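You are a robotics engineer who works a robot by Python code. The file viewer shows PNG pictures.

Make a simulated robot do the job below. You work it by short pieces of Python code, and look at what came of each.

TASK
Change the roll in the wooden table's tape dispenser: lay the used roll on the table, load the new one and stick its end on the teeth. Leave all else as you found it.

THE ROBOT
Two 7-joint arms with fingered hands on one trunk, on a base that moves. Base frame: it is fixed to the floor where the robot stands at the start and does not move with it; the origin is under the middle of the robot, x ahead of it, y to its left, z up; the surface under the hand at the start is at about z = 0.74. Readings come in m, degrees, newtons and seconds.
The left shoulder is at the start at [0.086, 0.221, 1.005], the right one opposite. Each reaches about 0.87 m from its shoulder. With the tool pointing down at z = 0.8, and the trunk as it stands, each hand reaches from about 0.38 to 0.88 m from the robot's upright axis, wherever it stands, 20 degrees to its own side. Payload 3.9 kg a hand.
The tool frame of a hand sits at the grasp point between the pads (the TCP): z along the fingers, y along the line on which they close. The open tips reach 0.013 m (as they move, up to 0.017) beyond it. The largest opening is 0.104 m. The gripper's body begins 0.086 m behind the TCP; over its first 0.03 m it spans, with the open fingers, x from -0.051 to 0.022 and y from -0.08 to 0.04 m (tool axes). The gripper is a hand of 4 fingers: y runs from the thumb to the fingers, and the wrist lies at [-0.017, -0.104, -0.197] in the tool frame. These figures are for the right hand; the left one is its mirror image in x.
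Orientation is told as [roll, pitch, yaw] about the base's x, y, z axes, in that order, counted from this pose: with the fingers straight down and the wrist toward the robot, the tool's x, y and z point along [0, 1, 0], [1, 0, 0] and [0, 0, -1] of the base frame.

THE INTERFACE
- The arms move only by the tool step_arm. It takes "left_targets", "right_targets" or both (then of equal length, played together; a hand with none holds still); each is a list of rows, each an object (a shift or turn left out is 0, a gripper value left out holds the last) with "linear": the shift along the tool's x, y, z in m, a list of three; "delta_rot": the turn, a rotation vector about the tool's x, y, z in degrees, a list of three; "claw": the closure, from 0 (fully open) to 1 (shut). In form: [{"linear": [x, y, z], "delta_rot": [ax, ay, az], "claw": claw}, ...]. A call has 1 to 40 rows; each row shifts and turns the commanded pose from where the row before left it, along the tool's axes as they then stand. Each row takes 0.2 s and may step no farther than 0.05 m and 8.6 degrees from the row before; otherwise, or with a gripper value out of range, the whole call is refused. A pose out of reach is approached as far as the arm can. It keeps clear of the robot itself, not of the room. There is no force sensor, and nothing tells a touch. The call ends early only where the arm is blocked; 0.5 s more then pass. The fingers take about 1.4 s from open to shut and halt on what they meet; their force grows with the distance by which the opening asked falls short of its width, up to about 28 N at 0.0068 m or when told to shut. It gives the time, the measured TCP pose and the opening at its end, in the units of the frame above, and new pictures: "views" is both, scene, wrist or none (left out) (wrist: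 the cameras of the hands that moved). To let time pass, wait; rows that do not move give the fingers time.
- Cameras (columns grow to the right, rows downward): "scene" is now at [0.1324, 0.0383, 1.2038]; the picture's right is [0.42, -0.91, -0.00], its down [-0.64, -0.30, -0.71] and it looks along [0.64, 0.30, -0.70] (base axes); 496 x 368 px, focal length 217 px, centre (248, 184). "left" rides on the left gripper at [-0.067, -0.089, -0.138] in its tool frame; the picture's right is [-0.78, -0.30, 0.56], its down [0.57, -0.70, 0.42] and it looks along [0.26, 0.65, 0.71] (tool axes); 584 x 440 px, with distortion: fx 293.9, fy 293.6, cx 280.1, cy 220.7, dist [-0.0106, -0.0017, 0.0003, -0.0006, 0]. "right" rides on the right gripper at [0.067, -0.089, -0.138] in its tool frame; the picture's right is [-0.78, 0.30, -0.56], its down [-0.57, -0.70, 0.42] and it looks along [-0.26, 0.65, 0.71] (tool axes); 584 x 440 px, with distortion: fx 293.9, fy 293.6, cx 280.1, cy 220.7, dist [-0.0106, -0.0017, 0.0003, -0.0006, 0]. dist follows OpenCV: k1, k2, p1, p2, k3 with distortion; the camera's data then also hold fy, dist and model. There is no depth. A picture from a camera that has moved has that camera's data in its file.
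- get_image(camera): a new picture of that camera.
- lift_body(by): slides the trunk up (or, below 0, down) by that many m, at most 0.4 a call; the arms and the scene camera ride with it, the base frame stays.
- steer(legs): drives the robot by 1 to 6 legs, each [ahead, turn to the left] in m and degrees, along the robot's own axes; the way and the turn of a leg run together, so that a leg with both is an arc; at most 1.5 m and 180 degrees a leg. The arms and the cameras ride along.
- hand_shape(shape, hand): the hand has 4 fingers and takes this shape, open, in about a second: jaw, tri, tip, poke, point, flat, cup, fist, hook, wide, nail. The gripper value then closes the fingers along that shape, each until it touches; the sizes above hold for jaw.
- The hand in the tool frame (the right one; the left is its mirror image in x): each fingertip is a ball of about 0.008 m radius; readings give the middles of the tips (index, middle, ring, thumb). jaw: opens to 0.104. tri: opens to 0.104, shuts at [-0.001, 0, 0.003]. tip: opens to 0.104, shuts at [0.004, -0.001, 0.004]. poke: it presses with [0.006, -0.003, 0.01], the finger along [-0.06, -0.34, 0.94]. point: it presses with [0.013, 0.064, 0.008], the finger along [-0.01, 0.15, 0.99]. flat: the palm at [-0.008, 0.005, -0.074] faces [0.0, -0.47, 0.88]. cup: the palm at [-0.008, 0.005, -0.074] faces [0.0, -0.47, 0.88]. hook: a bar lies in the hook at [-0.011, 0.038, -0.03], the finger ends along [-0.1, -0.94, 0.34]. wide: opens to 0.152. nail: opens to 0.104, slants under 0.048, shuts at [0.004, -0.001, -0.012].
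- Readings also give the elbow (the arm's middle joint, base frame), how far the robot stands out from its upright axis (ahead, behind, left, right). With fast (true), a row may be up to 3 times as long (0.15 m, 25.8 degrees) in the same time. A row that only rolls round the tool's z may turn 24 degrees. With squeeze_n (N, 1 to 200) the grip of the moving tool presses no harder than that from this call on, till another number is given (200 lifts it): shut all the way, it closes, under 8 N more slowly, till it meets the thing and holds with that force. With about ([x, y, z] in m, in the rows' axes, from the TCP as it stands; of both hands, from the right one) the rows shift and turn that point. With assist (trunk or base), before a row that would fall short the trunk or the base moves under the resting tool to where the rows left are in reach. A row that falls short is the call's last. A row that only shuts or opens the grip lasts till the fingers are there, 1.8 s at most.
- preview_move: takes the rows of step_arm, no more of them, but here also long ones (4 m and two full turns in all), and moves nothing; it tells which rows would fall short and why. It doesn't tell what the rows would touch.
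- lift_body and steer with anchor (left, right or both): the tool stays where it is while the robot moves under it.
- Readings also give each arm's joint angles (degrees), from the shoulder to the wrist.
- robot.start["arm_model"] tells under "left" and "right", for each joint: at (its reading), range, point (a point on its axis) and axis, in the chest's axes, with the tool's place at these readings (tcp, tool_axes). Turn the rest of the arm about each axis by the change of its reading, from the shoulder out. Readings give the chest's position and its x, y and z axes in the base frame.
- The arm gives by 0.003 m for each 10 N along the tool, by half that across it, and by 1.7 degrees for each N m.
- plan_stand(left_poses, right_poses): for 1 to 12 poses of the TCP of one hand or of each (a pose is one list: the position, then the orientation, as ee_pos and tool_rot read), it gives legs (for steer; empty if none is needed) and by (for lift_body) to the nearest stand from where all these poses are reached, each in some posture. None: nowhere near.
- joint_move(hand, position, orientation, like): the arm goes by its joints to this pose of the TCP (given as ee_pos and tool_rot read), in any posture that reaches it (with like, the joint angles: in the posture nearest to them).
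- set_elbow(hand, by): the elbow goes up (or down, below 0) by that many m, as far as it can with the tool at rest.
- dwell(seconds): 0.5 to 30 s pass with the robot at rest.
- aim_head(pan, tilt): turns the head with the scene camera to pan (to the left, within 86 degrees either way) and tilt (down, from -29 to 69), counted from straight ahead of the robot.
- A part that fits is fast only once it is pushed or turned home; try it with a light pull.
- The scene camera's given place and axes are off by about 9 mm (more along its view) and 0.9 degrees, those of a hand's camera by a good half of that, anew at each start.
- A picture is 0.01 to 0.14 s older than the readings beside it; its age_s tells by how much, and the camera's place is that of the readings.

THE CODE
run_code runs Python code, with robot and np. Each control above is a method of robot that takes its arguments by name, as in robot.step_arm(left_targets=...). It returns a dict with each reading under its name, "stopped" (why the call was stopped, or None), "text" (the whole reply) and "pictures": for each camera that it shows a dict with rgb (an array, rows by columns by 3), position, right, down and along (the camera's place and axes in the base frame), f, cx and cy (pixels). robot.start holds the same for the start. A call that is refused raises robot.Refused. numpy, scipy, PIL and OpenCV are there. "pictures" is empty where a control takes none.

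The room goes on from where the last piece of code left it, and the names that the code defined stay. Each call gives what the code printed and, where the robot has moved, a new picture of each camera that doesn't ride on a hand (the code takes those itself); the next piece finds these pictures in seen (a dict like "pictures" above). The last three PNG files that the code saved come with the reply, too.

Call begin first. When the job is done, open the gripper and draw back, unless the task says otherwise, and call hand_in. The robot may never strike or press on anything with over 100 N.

Request:
begin()

```text
The code runs in /workdir/runs/start0.
time_s: 0.0
left_ee_pos: [0.5558, 0.1576, 0.869]
left_tool_rot: [0.0, 0.0, 0.0]
left_finger_gap: 0.1034
left_shape: jaw
left_fingertips: [[-0.0121, 0.0588, 0.0028], [0.0112, 0.06, 0.0039], [0.0349, 0.0599, 0.0003], [0.0002, -0.0597, 0.0011]]
left_joint angles: [51.2, 66.3, -40.9, 128.9, 53.3, -87.8, 65.9]
left_elbow: [0.2565, 0.4516, 0.9588]
right_ee_pos: [0.4668, -0.1754, 0.9331]
right_tool_rot: [0.0, 0.0, 0.0]
right_finger_gap: 0.1039
right_shape: jaw
right_fingertips: [[0.0117, 0.0598, 0.0027], [-0.0113, 0.06, 0.0042], [-0.0352, 0.0593, 0.0002], [-0.0002, -0.0602, 0.0002]]
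right_joint angles: [49.1, 76.4, -16.8, 124.2, -106.9, 94.7, -129.3]
right_elbow: [0.2226, -0.4743, 1.0002]
trunk travel left (down, up): [-0.45, 0.49]
robot x, y, heading: [-0.0015, -0.0006, -0.1]
stands out: [0.633, 0.235, 0.521, 0.553]
chest position: [0.0003, -0.0009, 0.9971]
chest axes: [[1.0, 0.0, -0.0002], [0.0, 1.0, 0.0], [0.0002, 0.0, 1.0]]
head pan, tilt: [25.1, 44.6]
at 0 s; pictures: scene
```

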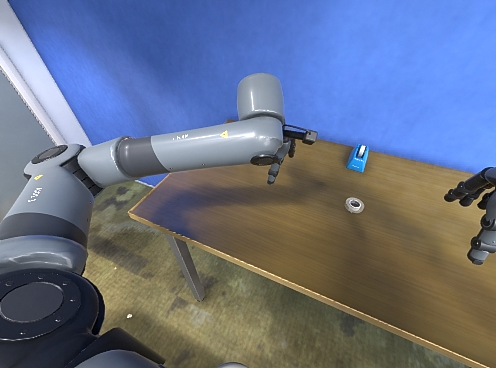

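```python
from PIL import Image
import numpy as np, json
def save(p,name,scale=2,crop=None):
    im=Image.fromarray(np.asarray(p['rgb']).astype(np.uint8))
    if crop: im=im.crop(crop)
    im=im.resize((int(im.width*scale),int(im.height*scale)),Image.BICUBIC)
    im.save(name)
print(robot.start.keys())
print(robot.start['arm_model'])
r=robot.aim_head(pan=0,tilt=42)
print(r['text'])
p=r['pictures']['scene']
print({k:v for k,v in p.items() if k!='rgb'})
save(p,'s.png',2)
for c in ['left','right']:
    r=robot.get_image(camera=c)
    print(r.keys())
    p=r['pictures'][c]
    print({k:v for k,v in p.items() if k!='rgb'})
    save(p,c+'.png',2)
```

```text
dict_keys(['stopped', 'text', 'time_s', 'left_ee_pos', 'left_tool_rot', 'left_finger_gap', 'left_shape', 'left_fingertips', 'left_joint angles', 'left_elbow', 'right_ee_pos', 'right_tool_rot', 'right_finger_gap', 'right_shape', 'right_fingertips', 'right_joint angles', 'right_elbow', 'trunk travel left (down, up)', 'robot x, y, heading', 'stands out', 'chest position', 'chest axes', 'head pan, tilt', 'pictures', 'arm_model'])
{'left': {'at': [51.22, 66.31, -40.88, 128.87, 53.26, -87.8, 65.91], 'range': [[-66.0, 170.0], [-23.0, 147.0], [-147.0, 147.0], [2.0, 144.0], [-164.0, 164.0], [-115.0, 115.0], [-172.0, 172.0]], 'point': [[0.0698, 0.1536, 0.0001], [0.0859, 0.2208, 0.0074], [0.1301, 0.294, -0.0072], [0.259, 0.45, -0.037], [0.3249, 0.3609, -0.0148], [0.4507, 0.1746, 0.0688], [0.4838, 0.1746, 0.0249]], 'axis': [[0.0, -0.9553, -0.2955], [0.6262, -0.2304, 0.7448], [-0.5102, -0.8435, 0.1681], [0.0359, -0.2162, -0.9757], [-0.3488, 0.9122, -0.215], [-0.729, -0.4083, -0.5494], [-0.6019, 0.0001, 0.7986]], 'slides': [False, False, False, False, False, False, False], 'tcp': [0.5551, 0.1578, -0.1277], 'tool_axes': [[0.0, 1.0, -0.0001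], [1.0, 0.0, 0.0001], [0.0001, -0.0001, -1.0]]}, 'right': {'at': [49.15, 76.38, -16.79, 124.2, -106.92, 94.66, -129.31], 'range': [[-66.0, 170.0], [-23.0, 147.0], [-147.0, 147.0], [2.0, 144.0], [-164.0, 164.0], [-115.0, 115.0], [-172.0, 172.0]], 'point': [[0.0698, -0.1535, 0.0001], [0.0854, -0.2209, 0.0069], [0.119, -0.3007, 0.0011], [0.2217, -0.4777, 0.0024], [0.2945, -0.4111, 0.0576], [0.362, -0.1934, 0.1321], [0.3951, -0.1933, 0.0882]], 'axis': [[0.0, -0.9553, 0.2955], [-0.654, -0.2235, -0.7227], [0.3875, -0.9195, -0.0662], [-0.4331, -0.245, 0.8674], [0.4553, 0.7711, 0.4451], [-0.6181, 0.6336, -0.4653], [0.6017, 0.0004, -0.7988]], 'slides': [False, False, False, False, False, False, False], 'tcp': [0.4664, -0.1765, -0.0645], 'tool_axes': [[-0.0002, 1.0, 0.0004], [1.0, 0.0002, -0.0002], [-0.0002, 0.0004, -1.0]]}}
time_s: 1.3
left_ee_pos: [0.5558, 0.1576, 0.869]
left_tool_rot: [0.0, 0.0, 0.0]
left_finger_gap: 0.1034
left_shape: jaw
left_fingertips: [[-0.0121, 0.0588, 0.0028], [0.0112, 0.06, 0.0039], [0.0349, 0.0599, 0.0003], [0.0002, -0.0597, 0.0011]]
left_joint angles: [51.2, 66.3, -40.9, 128.9, 53.3, -87.8, 65.9]
left_elbow: [0.2565, 0.4516, 0.9588]
right_ee_pos: [0.4668, -0.1754, 0.9331]
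right_tool_rot: [0.0, 0.0, 0.0]
right_finger_gap: 0.1039
right_shape: jaw
right_fingertips: [[0.0117, 0.0598, 0.0027], [-0.0113, 0.06, 0.0042], [-0.0352, 0.0593, 0.0002], [-0.0002, -0.0602, 0.0002]]
right_joint angles: [49.1, 76.4, -16.8, 124.2, -106.9, 94.7, -129.3]
right_elbow: [0.2226, -0.4743, 1.0002]
trunk travel left (down, up): [-0.45, 0.49]
robot x, y, heading: [-0.0015, -0.0006, -0.1]
stands out: [0.633, 0.235, 0.521, 0.553]
chest position: [0.0003, -0.001, 0.9971]
chest axes: [[1.0, 0.0, -0.0002], [0.0, 1.0, 0.0], [0.0002, 0.0, 1.0]]
head pan, tilt: [0.0, 42.1]
{'position': array([ 1.433e-01, -2.000e-04,  1.208e+00]), 'right': array([-6.e-04, -1.e+00,  0.e+00]), 'down': array([-6.701e-01,  4.000e-04, -7.423e-01]), 'along': array([ 7.423e-01, -5.000e-04, -6.701e-01]), 'f': 216.7, 'cx': 248.0, 'cy': 184.0, 'age_s': 0.078}
dict_keys(['stopped', 'text', 'taken', 'pictures'])
{'position': array([0.4649, 0.089 , 1.0083]), 'right': array([-0.2951, -0.7767, -0.5565]), 'down': array([-0.701 ,  0.5718, -0.4263]), 'along': array([ 0.6493,  0.2643, -0.7132]), 'f': 293.9, 'cx': 280.1, 'cy': 220.7, 'fy': 293.6, 'dist': array([-0.0106, -0.0017,  0.0003, -0.0006,  0.    ]), 'model': 'radial', 'age_s': 0.076}
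dict_keys(['stopped', 'text', 'taken', 'pictures'])
{'position': array([ 0.3772, -0.1102,  1.0707]), 'right': array([ 0.2958, -0.7759,  0.5572]), 'down': array([-0.7016, -0.5723, -0.4246]), 'along': array([ 0.6483, -0.2653, -0.7137]), 'f': 293.9, 'cx': 280.1, 'cy': 220.7, 'fy': 293.6, 'dist': array([-0.0106, -0.0017,  0.0003, -0.0006,  0.    ]), 'model': 'radial', 'age_s': 0.095}
at 1 s; pictures: scene, s.png, left.png, right.png
```

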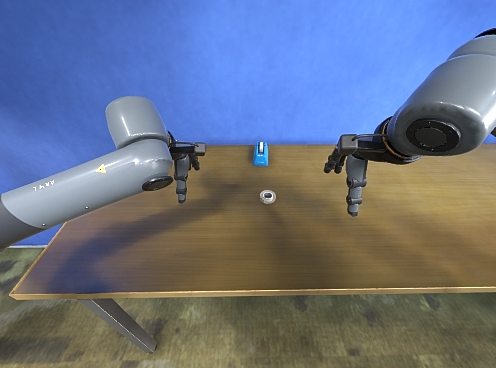

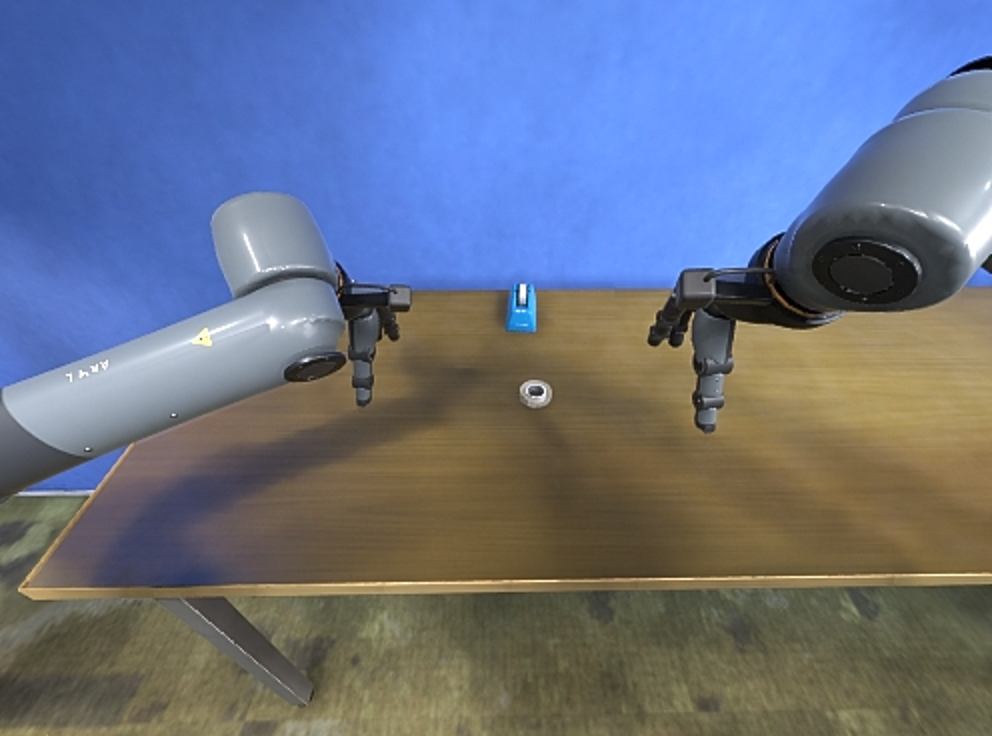

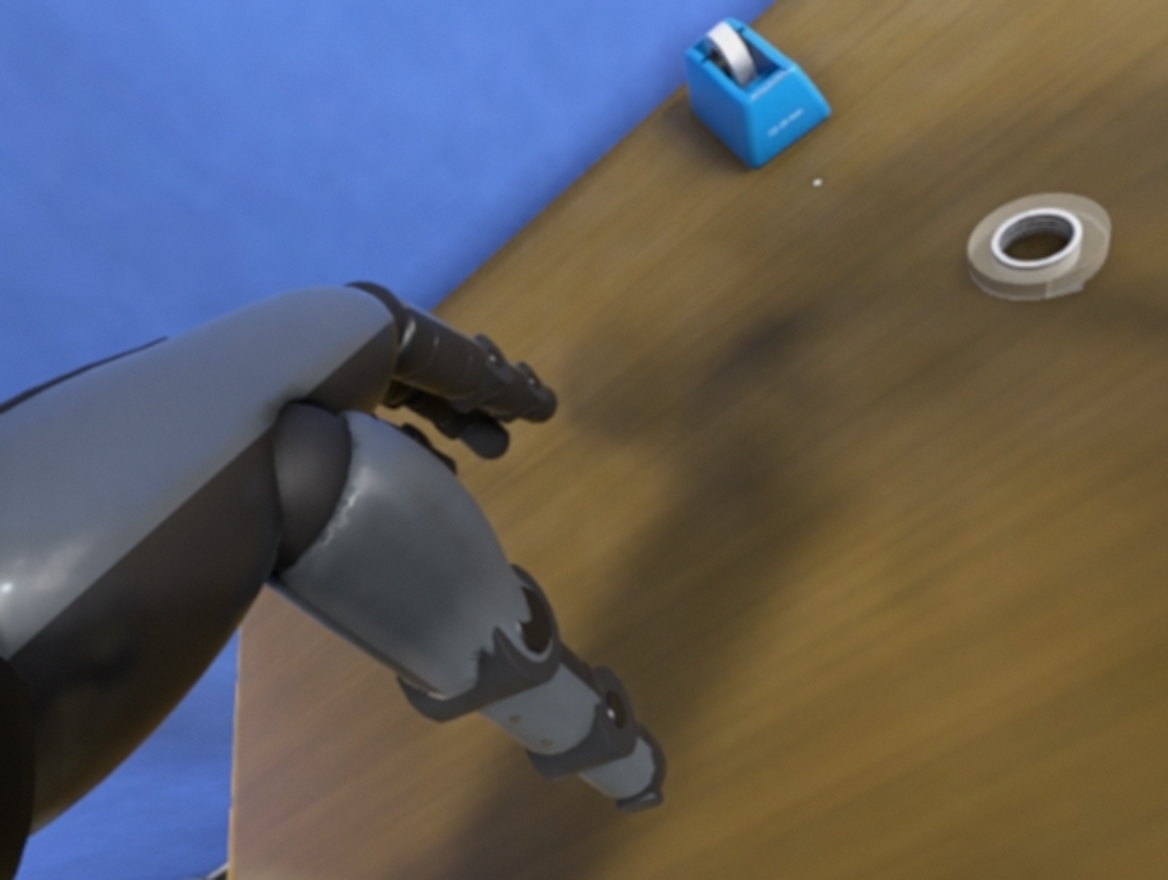

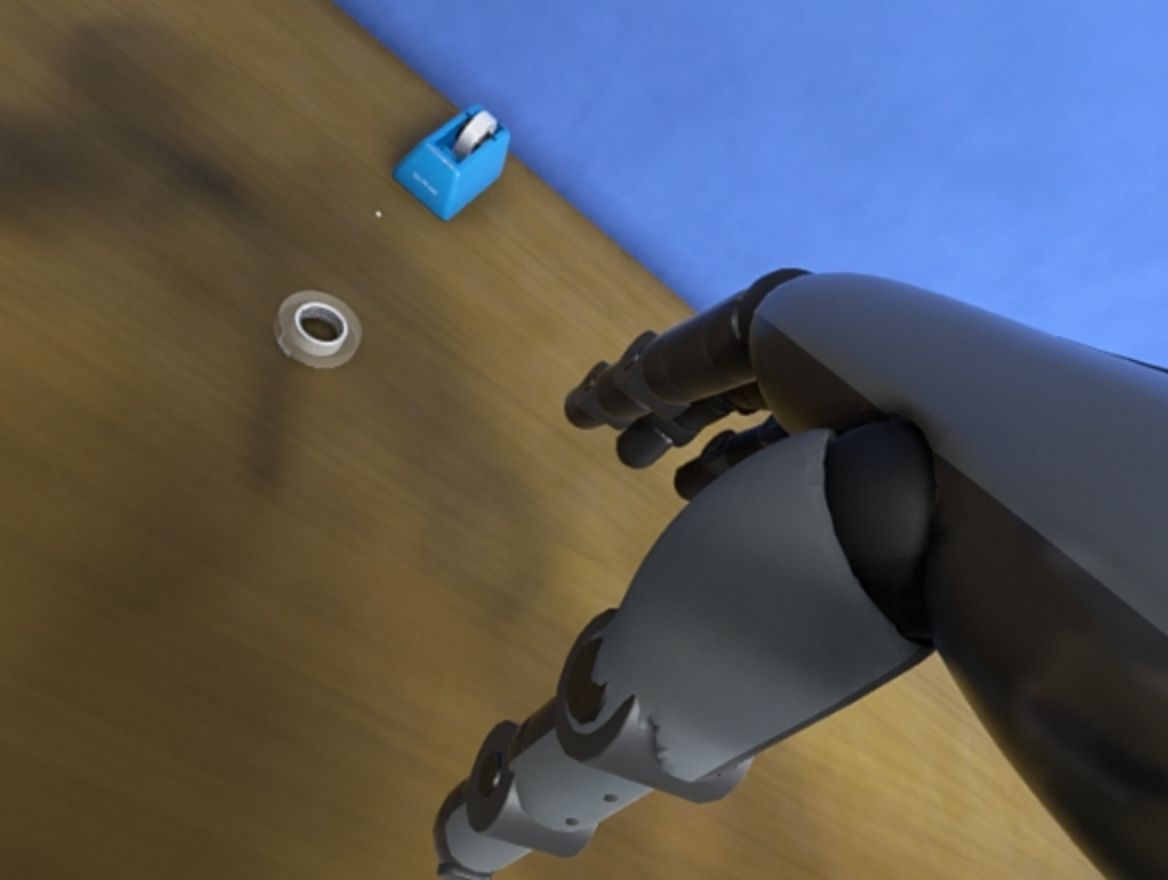

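```python
import cv2
from scipy.spatial.transform import Rotation as Rot
R0=np.array([[0,1,0],[1,0,0],[0,0,-1.]]).T
def rpy2R(rpy): return Rot.from_euler('xyz',rpy,degrees=True).as_matrix()@R0
def R2rpy(R): return Rot.from_matrix(R@R0.T).as_euler('xyz',degrees=True)
def ray(p,u,v):
    if 'dist' in p:
        K=np.array([[p['f'],0,p['cx']],[0,p['fy'],p['cy']],[0,0,1]])
        x,y=cv2.undistortPoints(np.array([[[u,v]]],float),K,np.array(p['dist']))[0,0]
    else:
        x=(u-p['cx'])/p['f'];y=(v-p['cy'])/p['f']
    d=np.array(p['along'])+x*np.array(p['right'])+y*np.array(p['down'])
    return np.array(p['position']),d/np.linalg.norm(d)
def onz(p,u,v,z):
    o,d=ray(p,u,v); return o+d*(z-o[2])/d[2]
def onplane(p,u,v,P,n):
    o,d=ray(p,u,v); return o+d*np.dot(np.array(P)-o,n)/np.dot(d,n)
def tri(obs):
    A=np.zeros((3,3));b=np.zeros(3);rs=[]
    for p,u,v in obs:
        o,d=ray(p,u,v);M=np.eye(3)-np.outer(d,d);A+=M;b+=M@o;rs.append((o,M))
    X=np.linalg.solve(A,b)
    return X,[round(float(np.linalg.norm(M@(X-o))),4) for o,M in rs]
def proj(p,X):
    X=np.atleast_2d(X)-np.array(p['position'])
    c=np.stack([X@np.array(p['right']),X@np.array(p['down']),X@np.array(p['along'])],1)
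    if 'dist' in p:
        K=np.array([[p['f'],0,p['cx']],[0,p['fy'],p['cy']],[0,0,1]])
        return cv2.projectPoints(c,np.zeros(3),np.zeros(3),K,np.array(p['dist']))[0][:,0]
    return np.stack([p['cx']+p['f']*c[:,0]/c[:,2],p['cy']+p['f']*c[:,1]/c[:,2]],1)
def img(c): return robot.get_image(camera=c)['pictures'][c]
L0=img('left');Rr0=img('right');S0=img('scene')
np.set_printoptions(precision=4,suppress=True)
print('dot',tri([(L0,817/2,182/2),(Rr0,378/2,213/2)]))
print('roll',tri([(L0,1037/2,237/2),(Rr0,321/2,321/2),(S0,535/2,391/2)]))
print('disp FL',tri([(L0,756/2,168/2),(Rr0,394/2,175/2),(S0,506/2,332/2)]))
print('disp FR',tri([(L0,831/2,112/2),(Rr0,447/2,220/2),(S0,537/2,332/2)]))
print('old top',tri([(L0,728/2,38/2),(Rr0,480/2,124/2),(S0,523/2,291/2)]))
print('table front',onz(S0,248,290,0.74),onz(S0,10,294,0.74),'back',onz(S0,248,145,0.74))
save(L0,'a.png',8,(320,0,440,100));save(Rr0,'b.png',8,(170,35,290,135));save(L0,'c.png',8,(460,75,580,175))
```

```text
dot (array([ 0.7442, -0.0221,  0.751 ]), [0.0007, 0.0007])
roll (array([ 0.6241, -0.0545,  0.7459]), [0.0078, 0.0102, 0.0157])
disp FL (array([ 0.7881, -0.0123,  0.7407]), [0.0084, 0.0122, 0.0205])
disp FR (array([ 0.7901, -0.0668,  0.7378]), [0.0078, 0.0128, 0.0204])
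old top (array([ 0.8314, -0.042 ,  0.7995]), [0.0083, 0.0125, 0.0198])
table front [ 0.3311 -0.0003  0.74  ] [0.3234 0.4906 0.74  ] back [ 0.896  -0.0007  0.74  ]
at 1 s; pictures: a.png, b.png, c.png
```

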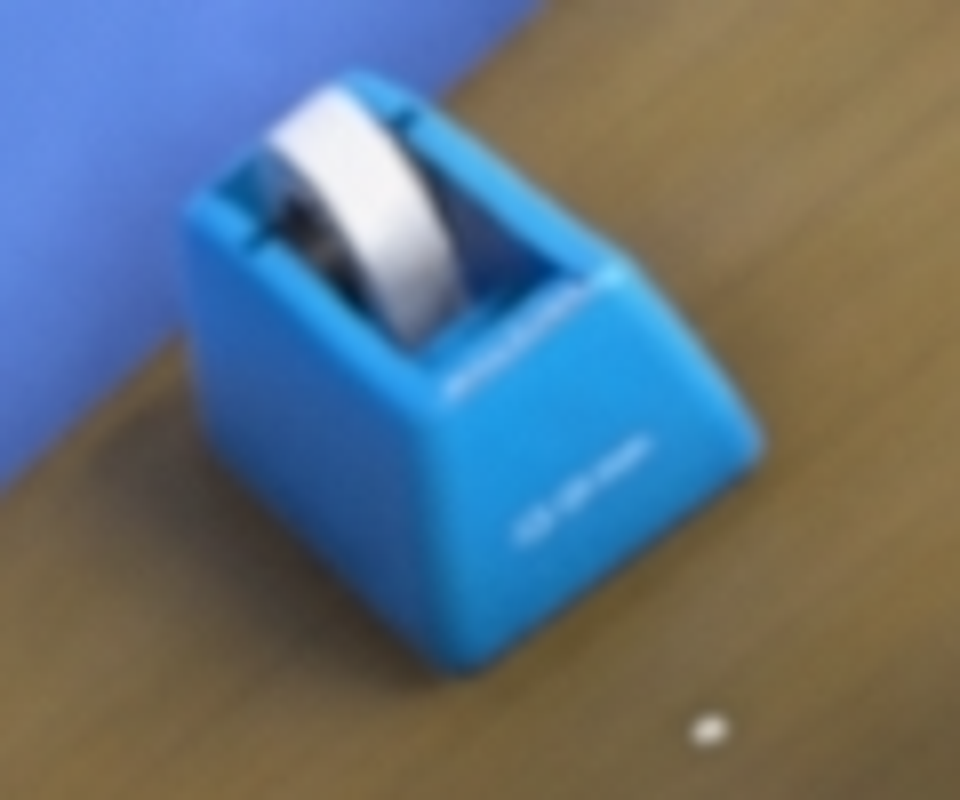

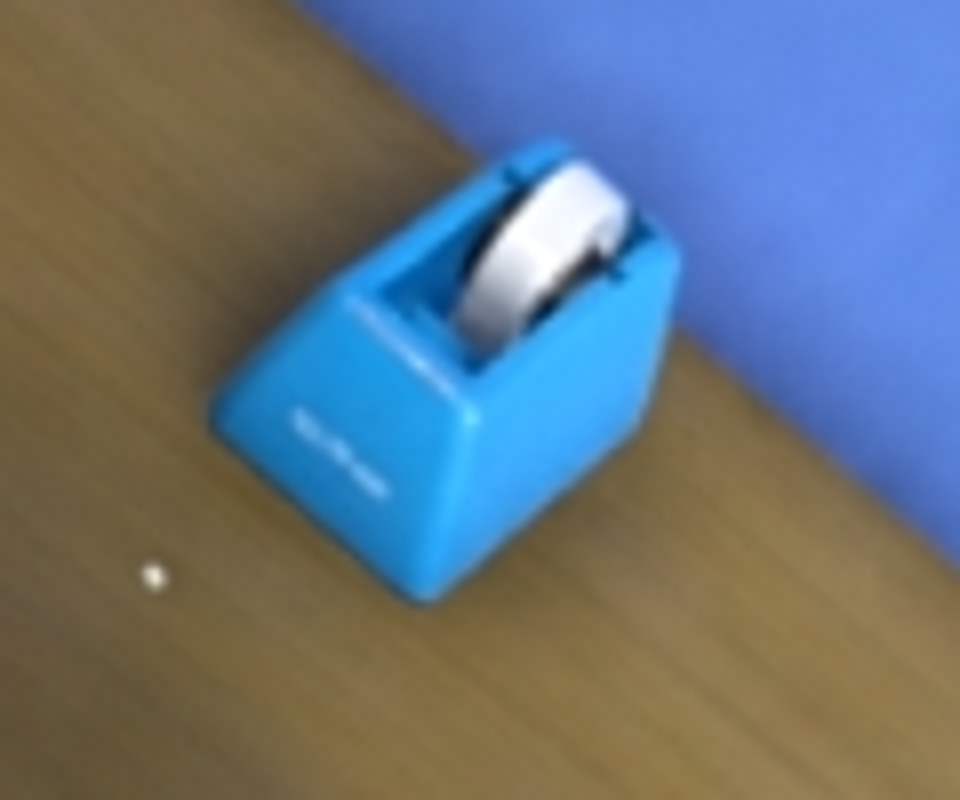

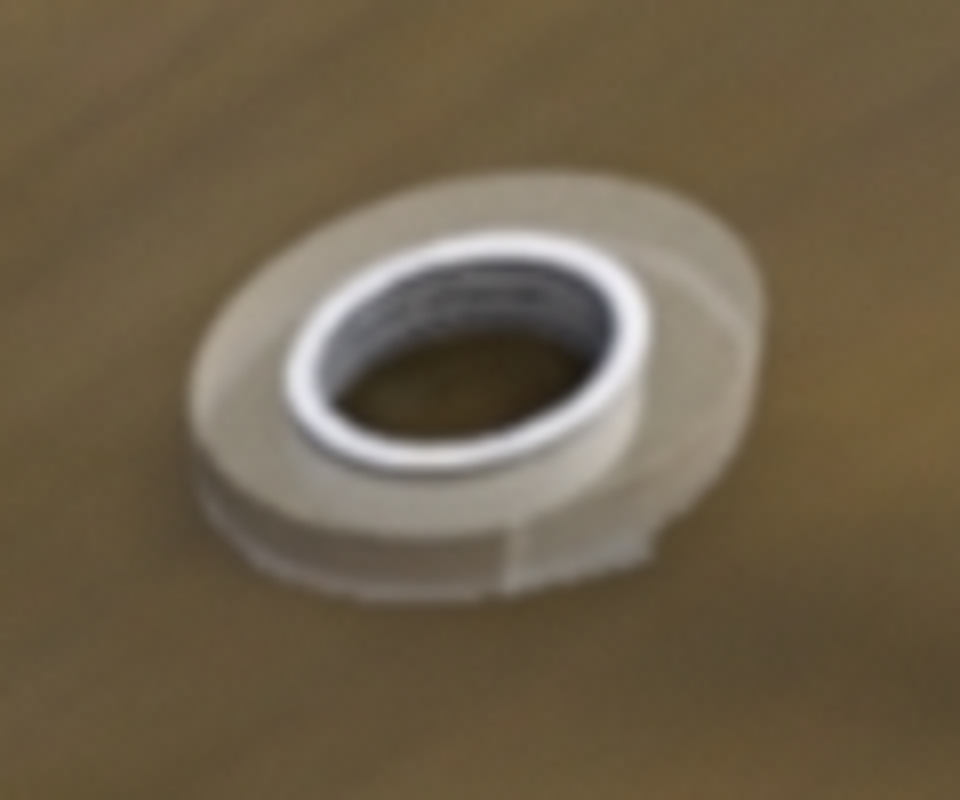

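```python
r=robot.aim_head(pan=0,tilt=69)
save(r['pictures']['scene'],'s.png',2)
print(r['pictures']['scene']['position'])
r=robot.aim_head(pan=-50,tilt=40)
save(r['pictures']['scene'],'s2.png',2)
r=robot.aim_head(pan=0,tilt=50)
```

```text
[ 0.1107 -0.0002  1.1715]
at 6 s; pictures: scene, s.png, s2.png
```

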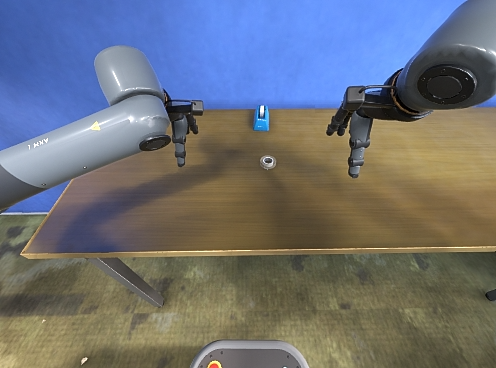

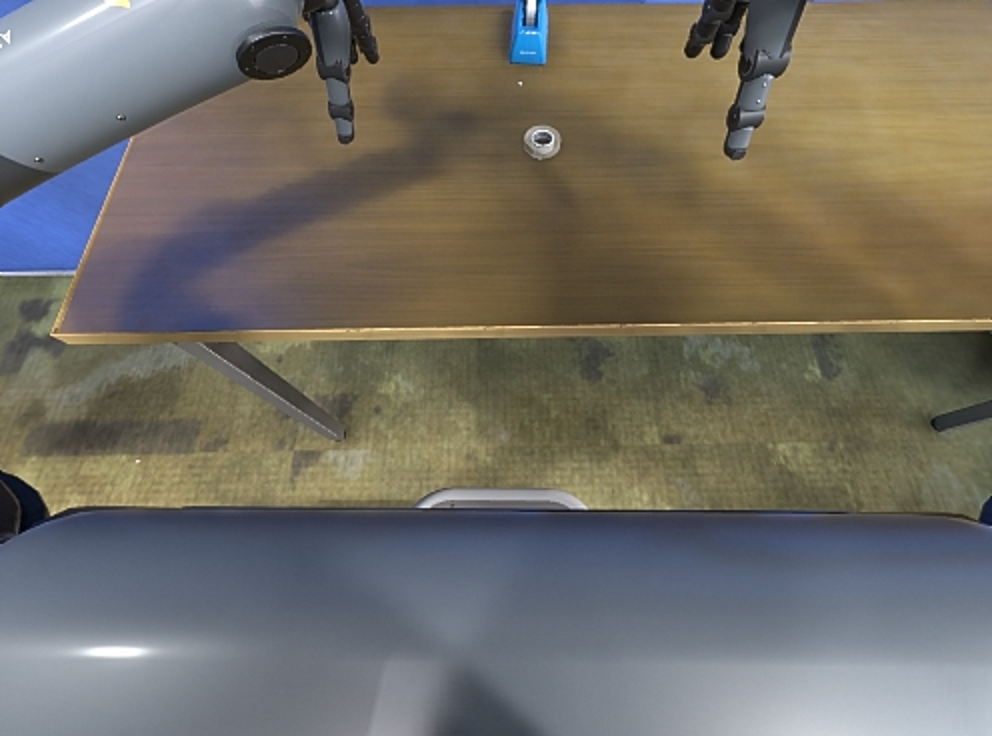

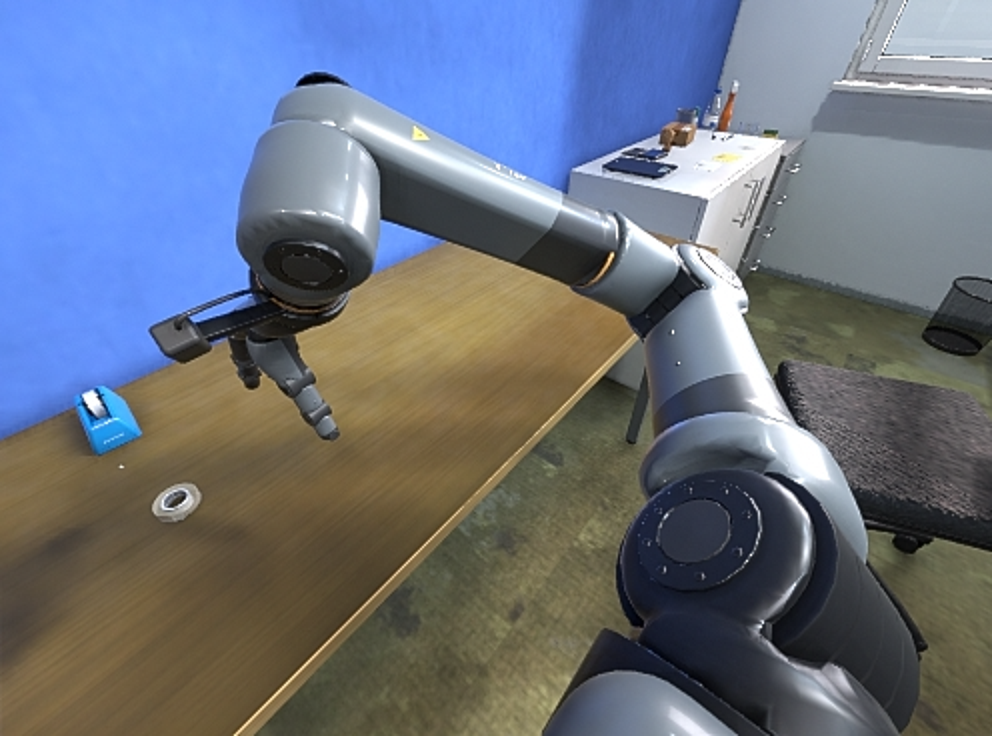

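```python
r=robot.steer(legs=[[0.13,0]])
print(r['text'])
ST=r
CMD={}
def sync(r=None):
    global ST
    if r is not None: ST=r
    for h in ('left','right'):
        CMD[h]=(np.array(ST[h+'_ee_pos'],float),rpy2R(ST[h+'_tool_rot']))
sync(r)
def meas(h): return np.array(ST[h+'_ee_pos'],float),rpy2R(ST[h+'_tool_rot'])
def mkrows(p0,Ra,p1,Rb,step=0.03,ang=6,n=None):
    rv=Rot.from_matrix(Ra.T@Rb).as_rotvec()
    if n is None: n=int(max(1,np.ceil(np.linalg.norm(p1-p0)/step-1e-9),np.ceil(np.degrees(np.linalg.norm(rv))/ang-1e-9)))
    rows=[]
    for i in range(n):
        Ri=Ra@Rot.from_rotvec(rv*i/n).as_matrix()
        rows.append({'linear':(Ri.T@(p1-p0)/n).tolist(),'delta_rot':np.degrees(rv/n).tolist()})
    return rows
def show(h):
    p,R=meas(h);pc,Rc=CMD[h]
    print(h,'pos',p,'rpy',np.array(ST[h+'_tool_rot']),'gap',ST[h+'_finger_gap'],'err mm',np.round((p-pc)*1000,1),'deg',round(np.degrees(Rot.from_matrix(R@Rc.T).magnitude()),2),'q',ST[h+'_joint angles'],'stopped',ST.get('stopped'))
def move(h,p=None,R=None,step=0.03,ang=6,claw=None,d=None,quiet=False,**kw):
    global ST
    p0,Ra=CMD[h]
    p1=p0.copy() if p is None else np.array(p,float)
    if d is not None: p1=p1+np.array(d,float)
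    Rb=Ra if R is None else (rpy2R(R) if np.ndim(R)==1 else R)
    rows=mkrows(p0,Ra,p1,Rb,step,ang)
    if claw is not None: rows[0]['claw']=claw
    for i in range(0,len(rows),40):
        ST=robot.step_arm(**{h+'_targets':rows[i:i+40]},**kw)
        if ST['stopped']:
            print('STOPPED',ST['stopped']);CMD[h]=meas(h);show(h);return False
    CMD[h]=(p1,Rb)
    if not quiet: show(h)
    return True
def claw(h,c,extra=0,**kw):
    global ST
    ST=robot.step_arm(**{h+'_targets':[{'claw':c}]+[{}]*extra},**kw)
    print(h,'gap',ST[h+'_finger_gap'],'tips',ST[h+'_fingertips'],ST['stopped'])
def prev(h,p,R):
    p0,Ra=CMD[h];Rb=rpy2R(R) if np.ndim(R)==1 else R
    r=robot.preview_move(**{h+'_targets':mkrows(p0,Ra,np.array(p,float),Rb,0.05,8)[:40]})
    print(r['text'])
    return r
show('left');show('right')
prev('right',[0.76,-0.09,0.87],[0,0,0])
```

```text
time_s: 7.6
left_ee_pos: [0.684, 0.1563, 0.8689]
left_tool_rot: [0.0, 0.0, -0.1]
left_finger_gap: 0.1034
left_shape: jaw
left_fingertips: [[-0.0121, 0.0588, 0.0028], [0.0112, 0.06, 0.0039], [0.0349, 0.0599, 0.0003], [0.0002, -0.0597, 0.0011]]
left_joint angles: [51.2, 66.3, -40.9, 128.9, 53.3, -87.8, 65.9]
left_elbow: [0.3896, 0.4473, 0.9591]
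right_ee_pos: [0.5945, -0.178, 0.9314]
right_tool_rot: [0.0, 0.0, -0.1]
right_finger_gap: 0.1038
right_shape: jaw
right_fingertips: [[0.0117, 0.0598, 0.0027], [-0.0113, 0.06, 0.0042], [-0.0352, 0.06, 0.0002], [-0.0002, -0.0602, 0.0002]]
right_joint angles: [49.1, 76.4, -16.8, 124.2, -106.9, 94.7, -129.3]
right_elbow: [0.3494, -0.4777, 1.0023]
trunk travel left (down, up): [-0.45, 0.49]
robot x, y, heading: [0.1269, -0.002, -0.1]
stands out: [0.632, 0.235, 0.521, 0.553]
chest position: [0.1283, -0.0004, 0.997]
chest axes: [[1.0, -0.0018, 0.0004], [0.0018, 1.0, 0.0], [-0.0004, 0.0, 1.0]]
head pan, tilt: [-0.1, 50.0]
left pos [0.684  0.1563 0.8689] rpy [ 0.   0.  -0.1] gap 0.1034 err mm [0. 0. 0.] deg 0.0 q [51.2, 66.3, -40.9, 128.9, 53.3, -87.8, 65.9] stopped None
right pos [ 0.5945 -0.178   0.9314] rpy [ 0.   0.  -0.1] gap 0.1038 err mm [0. 0. 0.] deg 0.0 q [49.1, 76.4, -16.8, 124.2, -106.9, 94.7, -129.3] stopped None
every row is in reach
right fingertips at the last pose, as now bent (base frame): [[0.82, -0.077, 0.868], [0.821, -0.1, 0.867], [0.821, -0.124, 0.871], [0.701, -0.089, 0.87]]
at 8 s; pictures: scene
```

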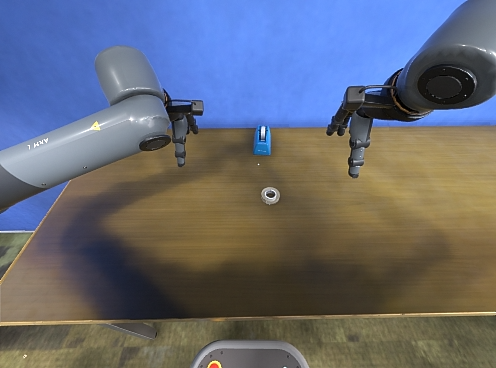

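```python
move('right',[0.76,-0.14,0.85],[0,0,0])
move('right',[0.78,-0.14,0.79],[0,0,0])
A1=img('right');save(A1,'a.png',2)
def crop(p,X,name,half=60,scale=8):
    u,v=proj(p,X)[0];u=int(round(u));v=int(round(v))
    box=(u-half,v-half,u+half,v+half)
    save(p,name,scale,box);print(name,'box',box,'scale',scale)
    return box
crop(A1,[0.83,-0.04,0.78],'b.png',80,6)
A2=img('left');save(A2,'c.png',2)
```

```text
right pos [ 0.7602 -0.1387  0.8506] rpy [0.1 0.2 0. ] gap 0.1038 err mm [0.2 1.3 0.6] deg 0.22 q [58.9, 53.6, -36.3, 93.3, -127.0, 83.2, -139.6] stopped None
right pos [ 0.7833 -0.1384  0.7916] rpy [ 0.1  0.1 -0.1] gap 0.1038 err mm [3.3 1.6 1.6] deg 0.17 q [56.1, 50.7, -40.1, 88.5, -130.8, 75.9, -140.0] stopped None
b.png box (95, 63, 255, 223) scale 6
at 10 s; pictures: scene, a.png, b.png, c.png
```

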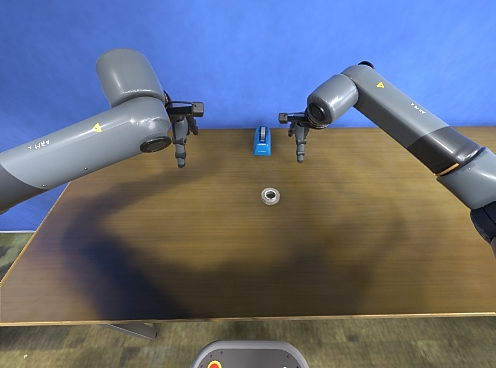

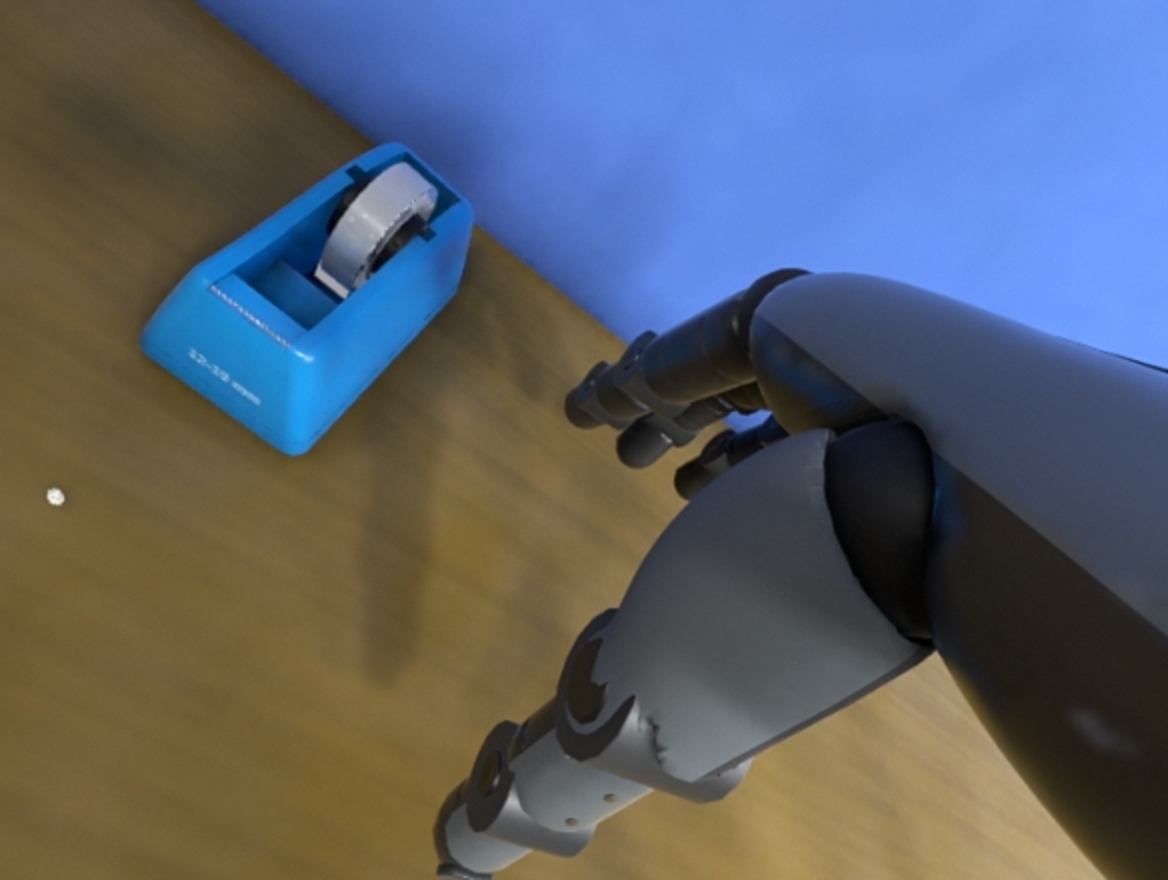

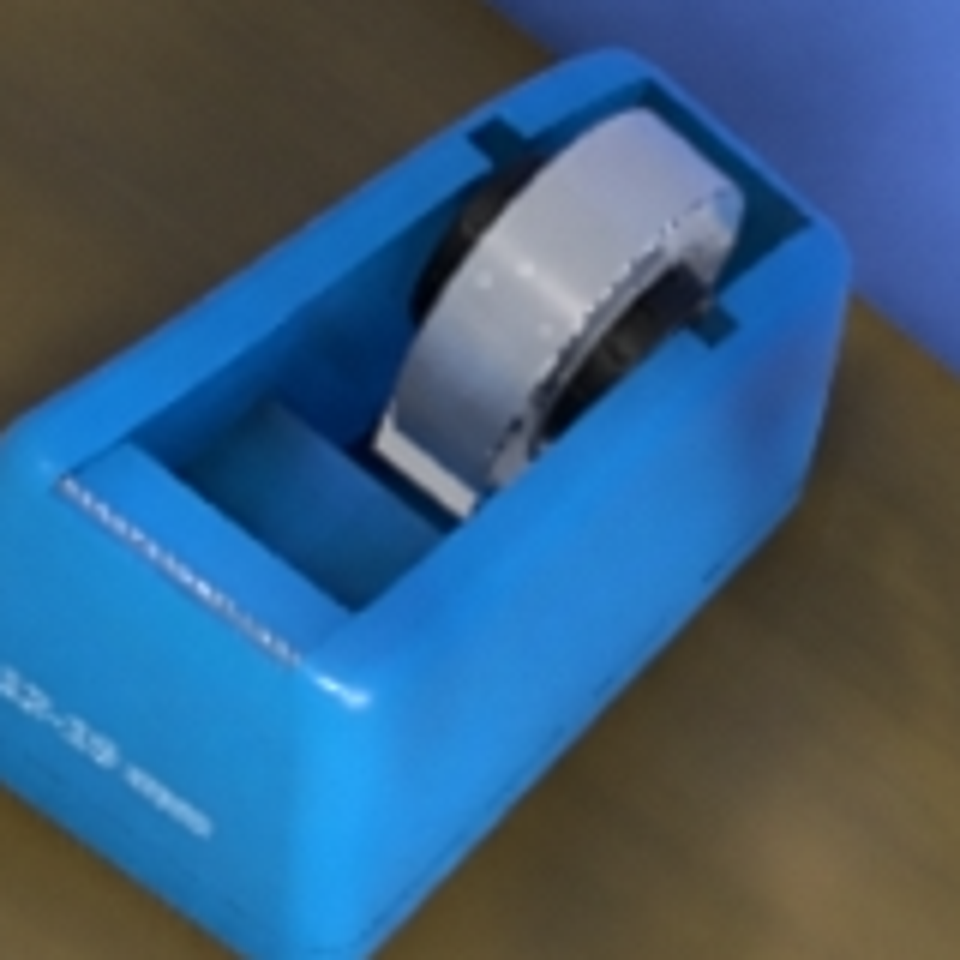

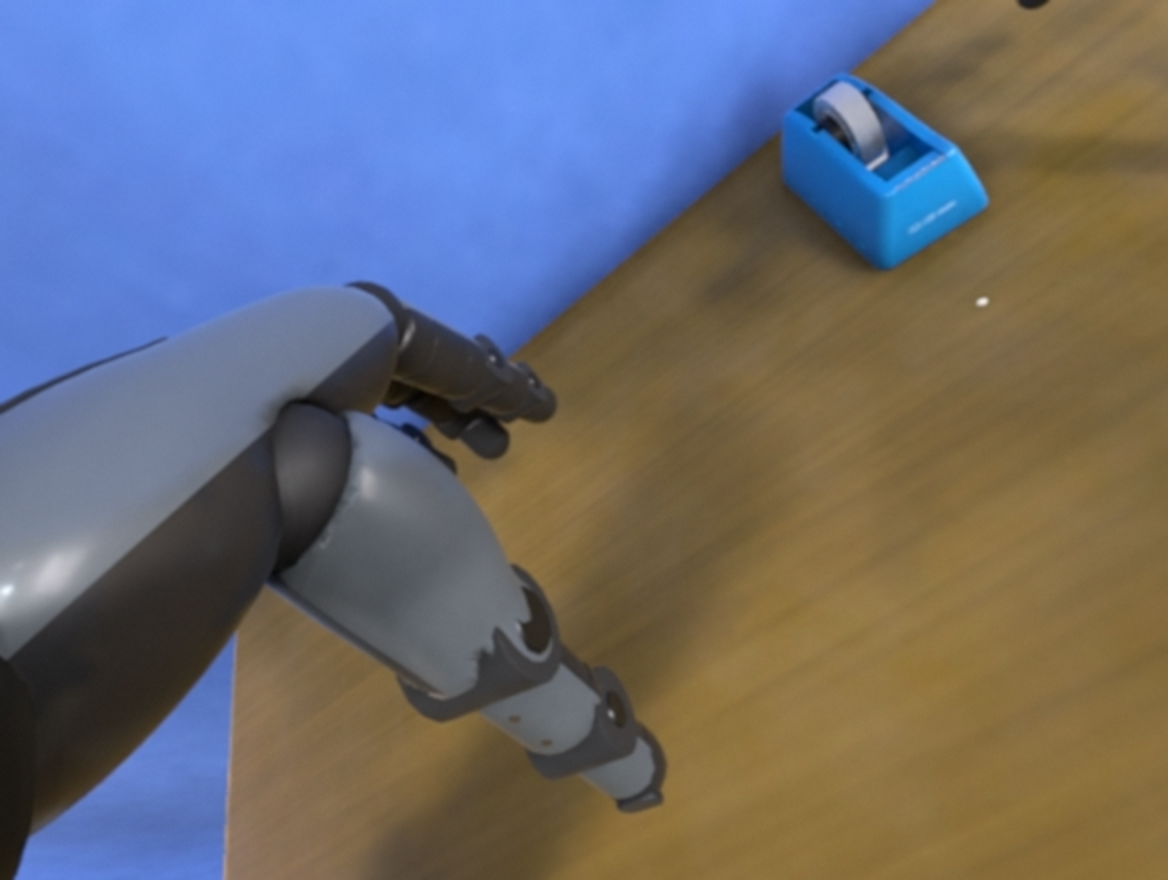

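```python
VIEWS=[]
def snap(h,name=None):
    p=img(h);p['hand']=h;p['cmd']=(CMD[h][0].copy(),CMD[h][1].copy());p['meas']=meas(h);VIEWS.append(p)
    if name: save(p,name,2)
    return p
A1=snap('right');snap('left')
move('right',[0.78,-0.14,0.85],[0,0,0])
snap('right')
move('right',[0.80,-0.02,0.87],[0,0,60],step=0.02)
A3=snap('right','a.png')
crop(A3,[0.83,-0.04,0.78],'b.png',80,6)
```

```text
right pos [ 0.7806 -0.1378  0.8519] rpy [ 0.   0.  -0.1] gap 0.1038 err mm [0.6 2.2 1.9] deg 0.1 q [61.6, 52.1, -37.6, 88.3, -126.8, 81.8, -141.5] stopped None
right pos [ 0.7901 -0.0715  0.863 ] rpy [ 0.  -0.1 32. ] gap 0.1038 err mm [ -9.9 -51.5  -7. ] deg 28.0 q [81.1, 55.7, -66.9, 77.3, -91.7, 58.0, -172.6] stopped None
b.png box (162, 173, 322, 333) scale 6
at 13 s; pictures: scene, a.png, b.png
```

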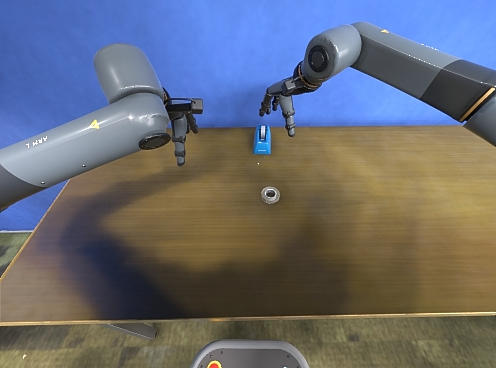

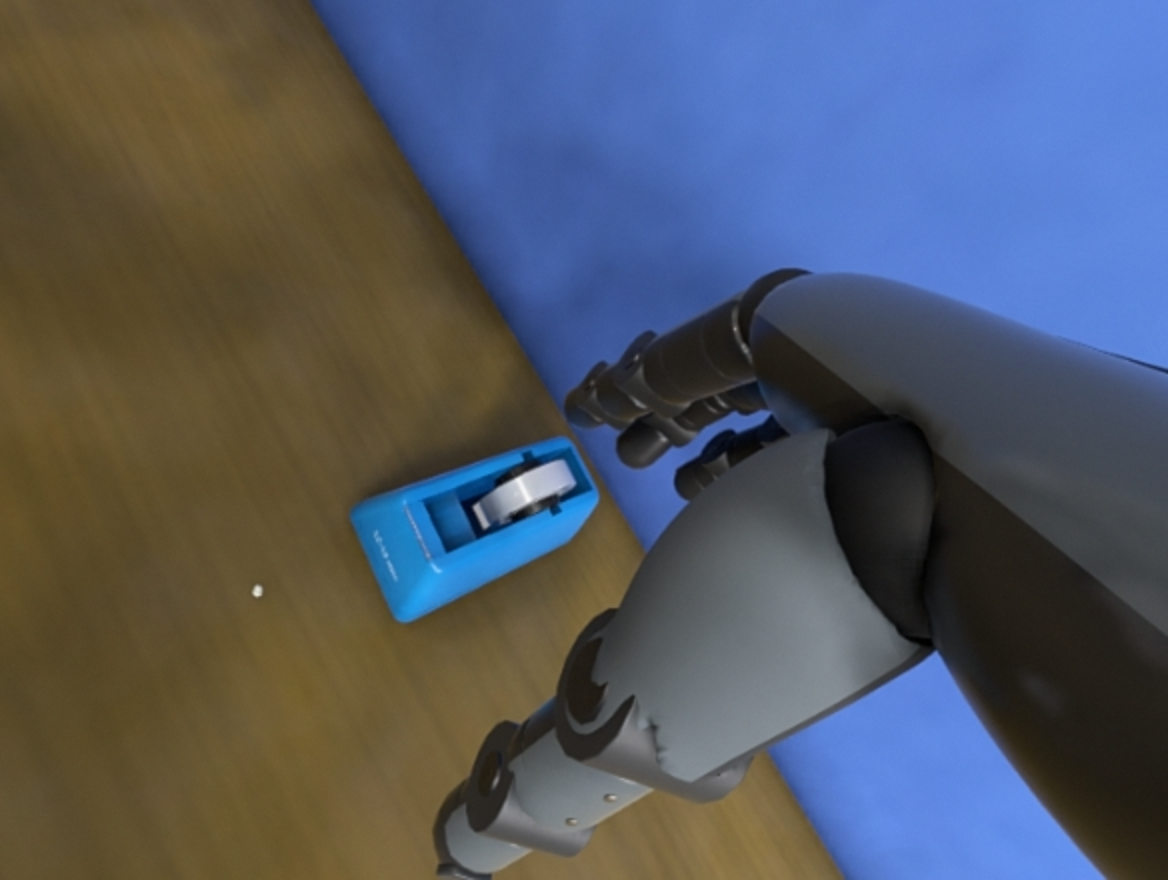

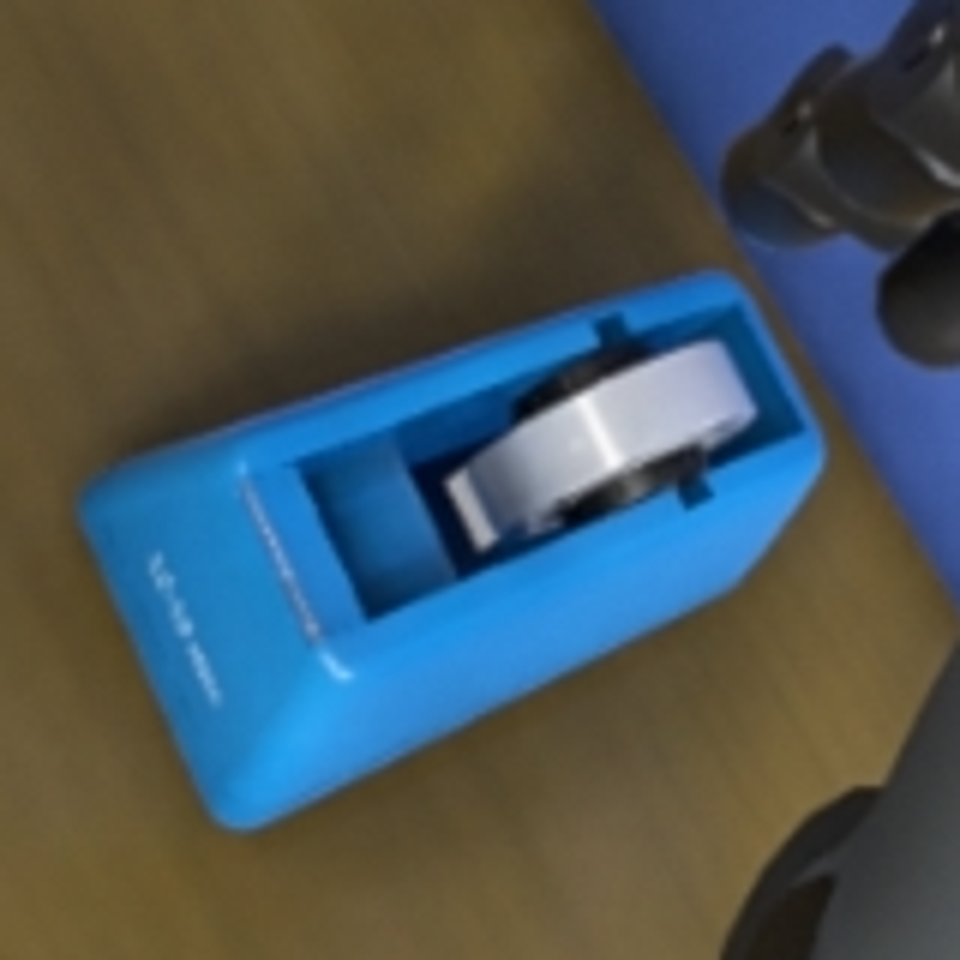

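```python
print(ST['text'])
print([k for k in ST.keys()])
sync()
VIEWS[-1]['cmd']=None
prev('right',[0.75,-0.14,0.90],[0,0,0])
prev('right',[0.80,-0.04,0.87],[0,0,90])
prev('right',[0.80,-0.04,0.87],[0,0,-90])
```

```text
time_s: 13.0
left_ee_pos: [0.6856, 0.1563, 0.8697]
left_tool_rot: [0.0, 0.1, -0.1]
left_finger_gap: 0.1034
left_shape: jaw
left_fingertips: [[-0.0121, 0.0588, 0.0028], [0.0112, 0.06, 0.0039], [0.0349, 0.0599, 0.0003], [0.0002, -0.0597, 0.0011]]
left_joint angles: [51.5, 66.3, -40.7, 128.8, 53.6, -88.1, 65.8]
left_elbow: [0.3934, 0.4493, 0.9576]
right_ee_pos: [0.7901, -0.0715, 0.863]
right_tool_rot: [0.0, -0.1, 32.0]
right_finger_gap: 0.1038
right_shape: jaw
right_fingertips: [[0.0117, 0.0598, 0.0027], [-0.0113, 0.06, 0.0042], [-0.0352, 0.06, 0.0002], [-0.0002, -0.0602, 0.0002]]
right_joint angles: [81.1, 55.7, -66.9, 77.3, -91.7, 58.0, -172.6]
right_elbow: [0.4601, -0.3765, 1.0307]
right hand out of reach, approached as far as the arm can: row 6 (row 6: joint 7 at its end (1 is at the shoulder); short by 0.006 m and 4.0 degrees)
right joints allow a turn about the tool's z of: [130.0, 0.0]
trunk travel left (down, up): [-0.45, 0.49]
robot x, y, heading: [0.1269, -0.002, -0.1]
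stands out: [0.743, 0.235, 0.521, 0.444]
chest position: [0.1303, 0.0001, 0.9944]
chest axes: [[1.0, -0.0019, -0.0005], [0.0019, 1.0, -0.0002], [0.0005, 0.0002, 1.0]]
head pan, tilt: [-0.1, 50.0]
['stopped', 'text', 'time_s', 'left_ee_pos', 'left_tool_rot', 'left_finger_gap', 'left_shape', 'left_fingertips', 'left_joint angles', 'left_elbow', 'right_ee_pos', 'right_tool_rot', 'right_finger_gap', 'right_shape', 'right_fingertips', 'right_joint angles', 'right_elbow', 'right hand out of reach, approached as far as the arm can', "right joints allow a turn about the tool's z of", 'trunk travel left (down, up)', 'robot x, y, heading', 'stands out', 'chest position', 'chest axes', 'head pan, tilt', 'pictures']
every row is in reach
right fingertips at the last pose, as now bent (base frame): [[0.809, -0.129, 0.896], [0.81, -0.152, 0.895], [0.81, -0.176, 0.899], [0.69, -0.141, 0.898]]
right hand would fall short: row 1, 2, 3, 4, 5, 6, 7, 8 (row 1: joint 7 at its end (1 is at the shoulder); short by 0.004 m and 7.0 degrees; another posture of the arm reaches the last pose; with assist the robot looks for a place from which the rows are in reach)
right fingertips at the last pose, as now bent (base frame): [[0.788, 0.018, 0.866], [0.811, 0.019, 0.865], [0.835, 0.019, 0.869], [0.8, -0.101, 0.868]]
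every row is in reach
right fingertips at the last pose, as now bent (base frame): [[0.812, -0.1, 0.866], [0.789, -0.101, 0.865], [0.765, -0.101, 0.868], [0.8, 0.019, 0.867]]
at 13 s; pictures: scene
```

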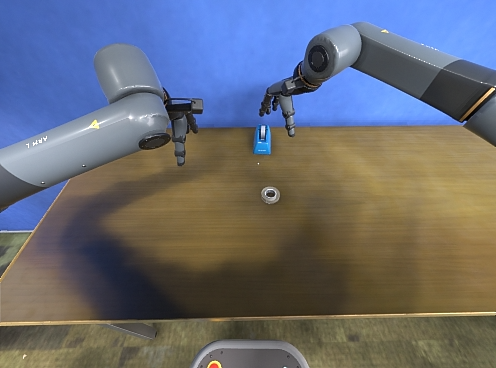

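```python
def short(r): return [ (k,r[k]) for k in r if 'out of reach' in k or 'fell short' in k or 'short' in k]
def move(h,p=None,R=None,step=0.03,ang=6,claw=None,d=None,quiet=False,**kw):
    global ST
    p0,Ra=CMD[h]
    p1=p0.copy() if p is None else np.array(p,float)
    if d is not None: p1=p1+np.array(d,float)
    Rb=Ra if R is None else (rpy2R(R) if np.ndim(R)==1 else R)
    rows=mkrows(p0,Ra,p1,Rb,step,ang)
    if claw is not None: rows[0]['claw']=claw
    for i in range(0,len(rows),40):
        ST=robot.step_arm(**{h+'_targets':rows[i:i+40]},**kw)
        if ST['stopped'] or short(ST):
            print('STOPPED',ST['stopped'],short(ST));CMD[h]=meas(h);show(h)
            raise RuntimeError('move cut short')
    CMD[h]=(p1,Rb)
    if not quiet: show(h)
    return True
move('right',[0.62,-0.22,0.93],[0,0,0])
r=robot.joint_move(hand='right',position=[0.62,-0.22,0.93],orientation=[0,0,0],like=[50,66,-40,120,53,-88,50])
ST=r;print(r['text']);CMD['right']=(np.array([0.62,-0.22,0.93]),rpy2R([0,0,0]));show('right')
```

```text
right pos [ 0.6217 -0.219   0.9285] rpy [-0.2 -0.4  0.1] gap 0.1038 err mm [ 1.7  1.  -1.5] deg 0.46 q [80.8, 99.7, -60.3, 121.2, -93.1, 69.5, -134.1] stopped None
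time_s: 19.4
left_ee_pos: [0.6852, 0.156, 0.87]
left_tool_rot: [0.0, 0.0, -0.1]
left_finger_gap: 0.1034
left_shape: jaw
left_fingertips: [[-0.0121, 0.0588, 0.0028], [0.0112, 0.06, 0.0039], [0.0349, 0.0599, 0.0003], [0.0002, -0.0597, 0.0011]]
left_joint angles: [51.0, 66.3, -41.1, 128.9, 53.0, -87.6, 66.0]
left_elbow: [0.3895, 0.4516, 0.9654]
right_ee_pos: [0.6204, -0.2205, 0.93]
right_tool_rot: [0.0, -0.4, -0.2]
right_finger_gap: 0.1039
right_shape: jaw
right_fingertips: [[0.0117, 0.0598, 0.0027], [-0.0113, 0.06, 0.0042], [-0.0352, 0.06, 0.0002], [-0.0002, -0.0602, 0.0002]]
right_joint angles: [36.6, 81.3, -14.8, 140.1, 69.4, -89.1, 61.9]
right_elbow: [0.312, -0.4967, 0.9921]
trunk travel left (down, up): [-0.45, 0.49]
robot x, y, heading: [0.1268, -0.002, -0.1]
stands out: [0.633, 0.235, 0.521, 0.564]
chest position: [0.1296, -0.0001, 0.9994]
chest axes: [[1.0, -0.0017, 0.0001], [0.0017, 1.0, 0.0002], [-0.0001, -0.0002, 1.0]]
head pan, tilt: [-0.1, 50.0]
right pos [ 0.6204 -0.2205  0.93  ] rpy [ 0.  -0.4 -0.2] gap 0.1039 err mm [ 0.4 -0.5  0. ] deg 0.45 q [36.6, 81.3, -14.8, 140.1, 69.4, -89.1, 61.9] stopped None
at 19 s; pictures: scene
```

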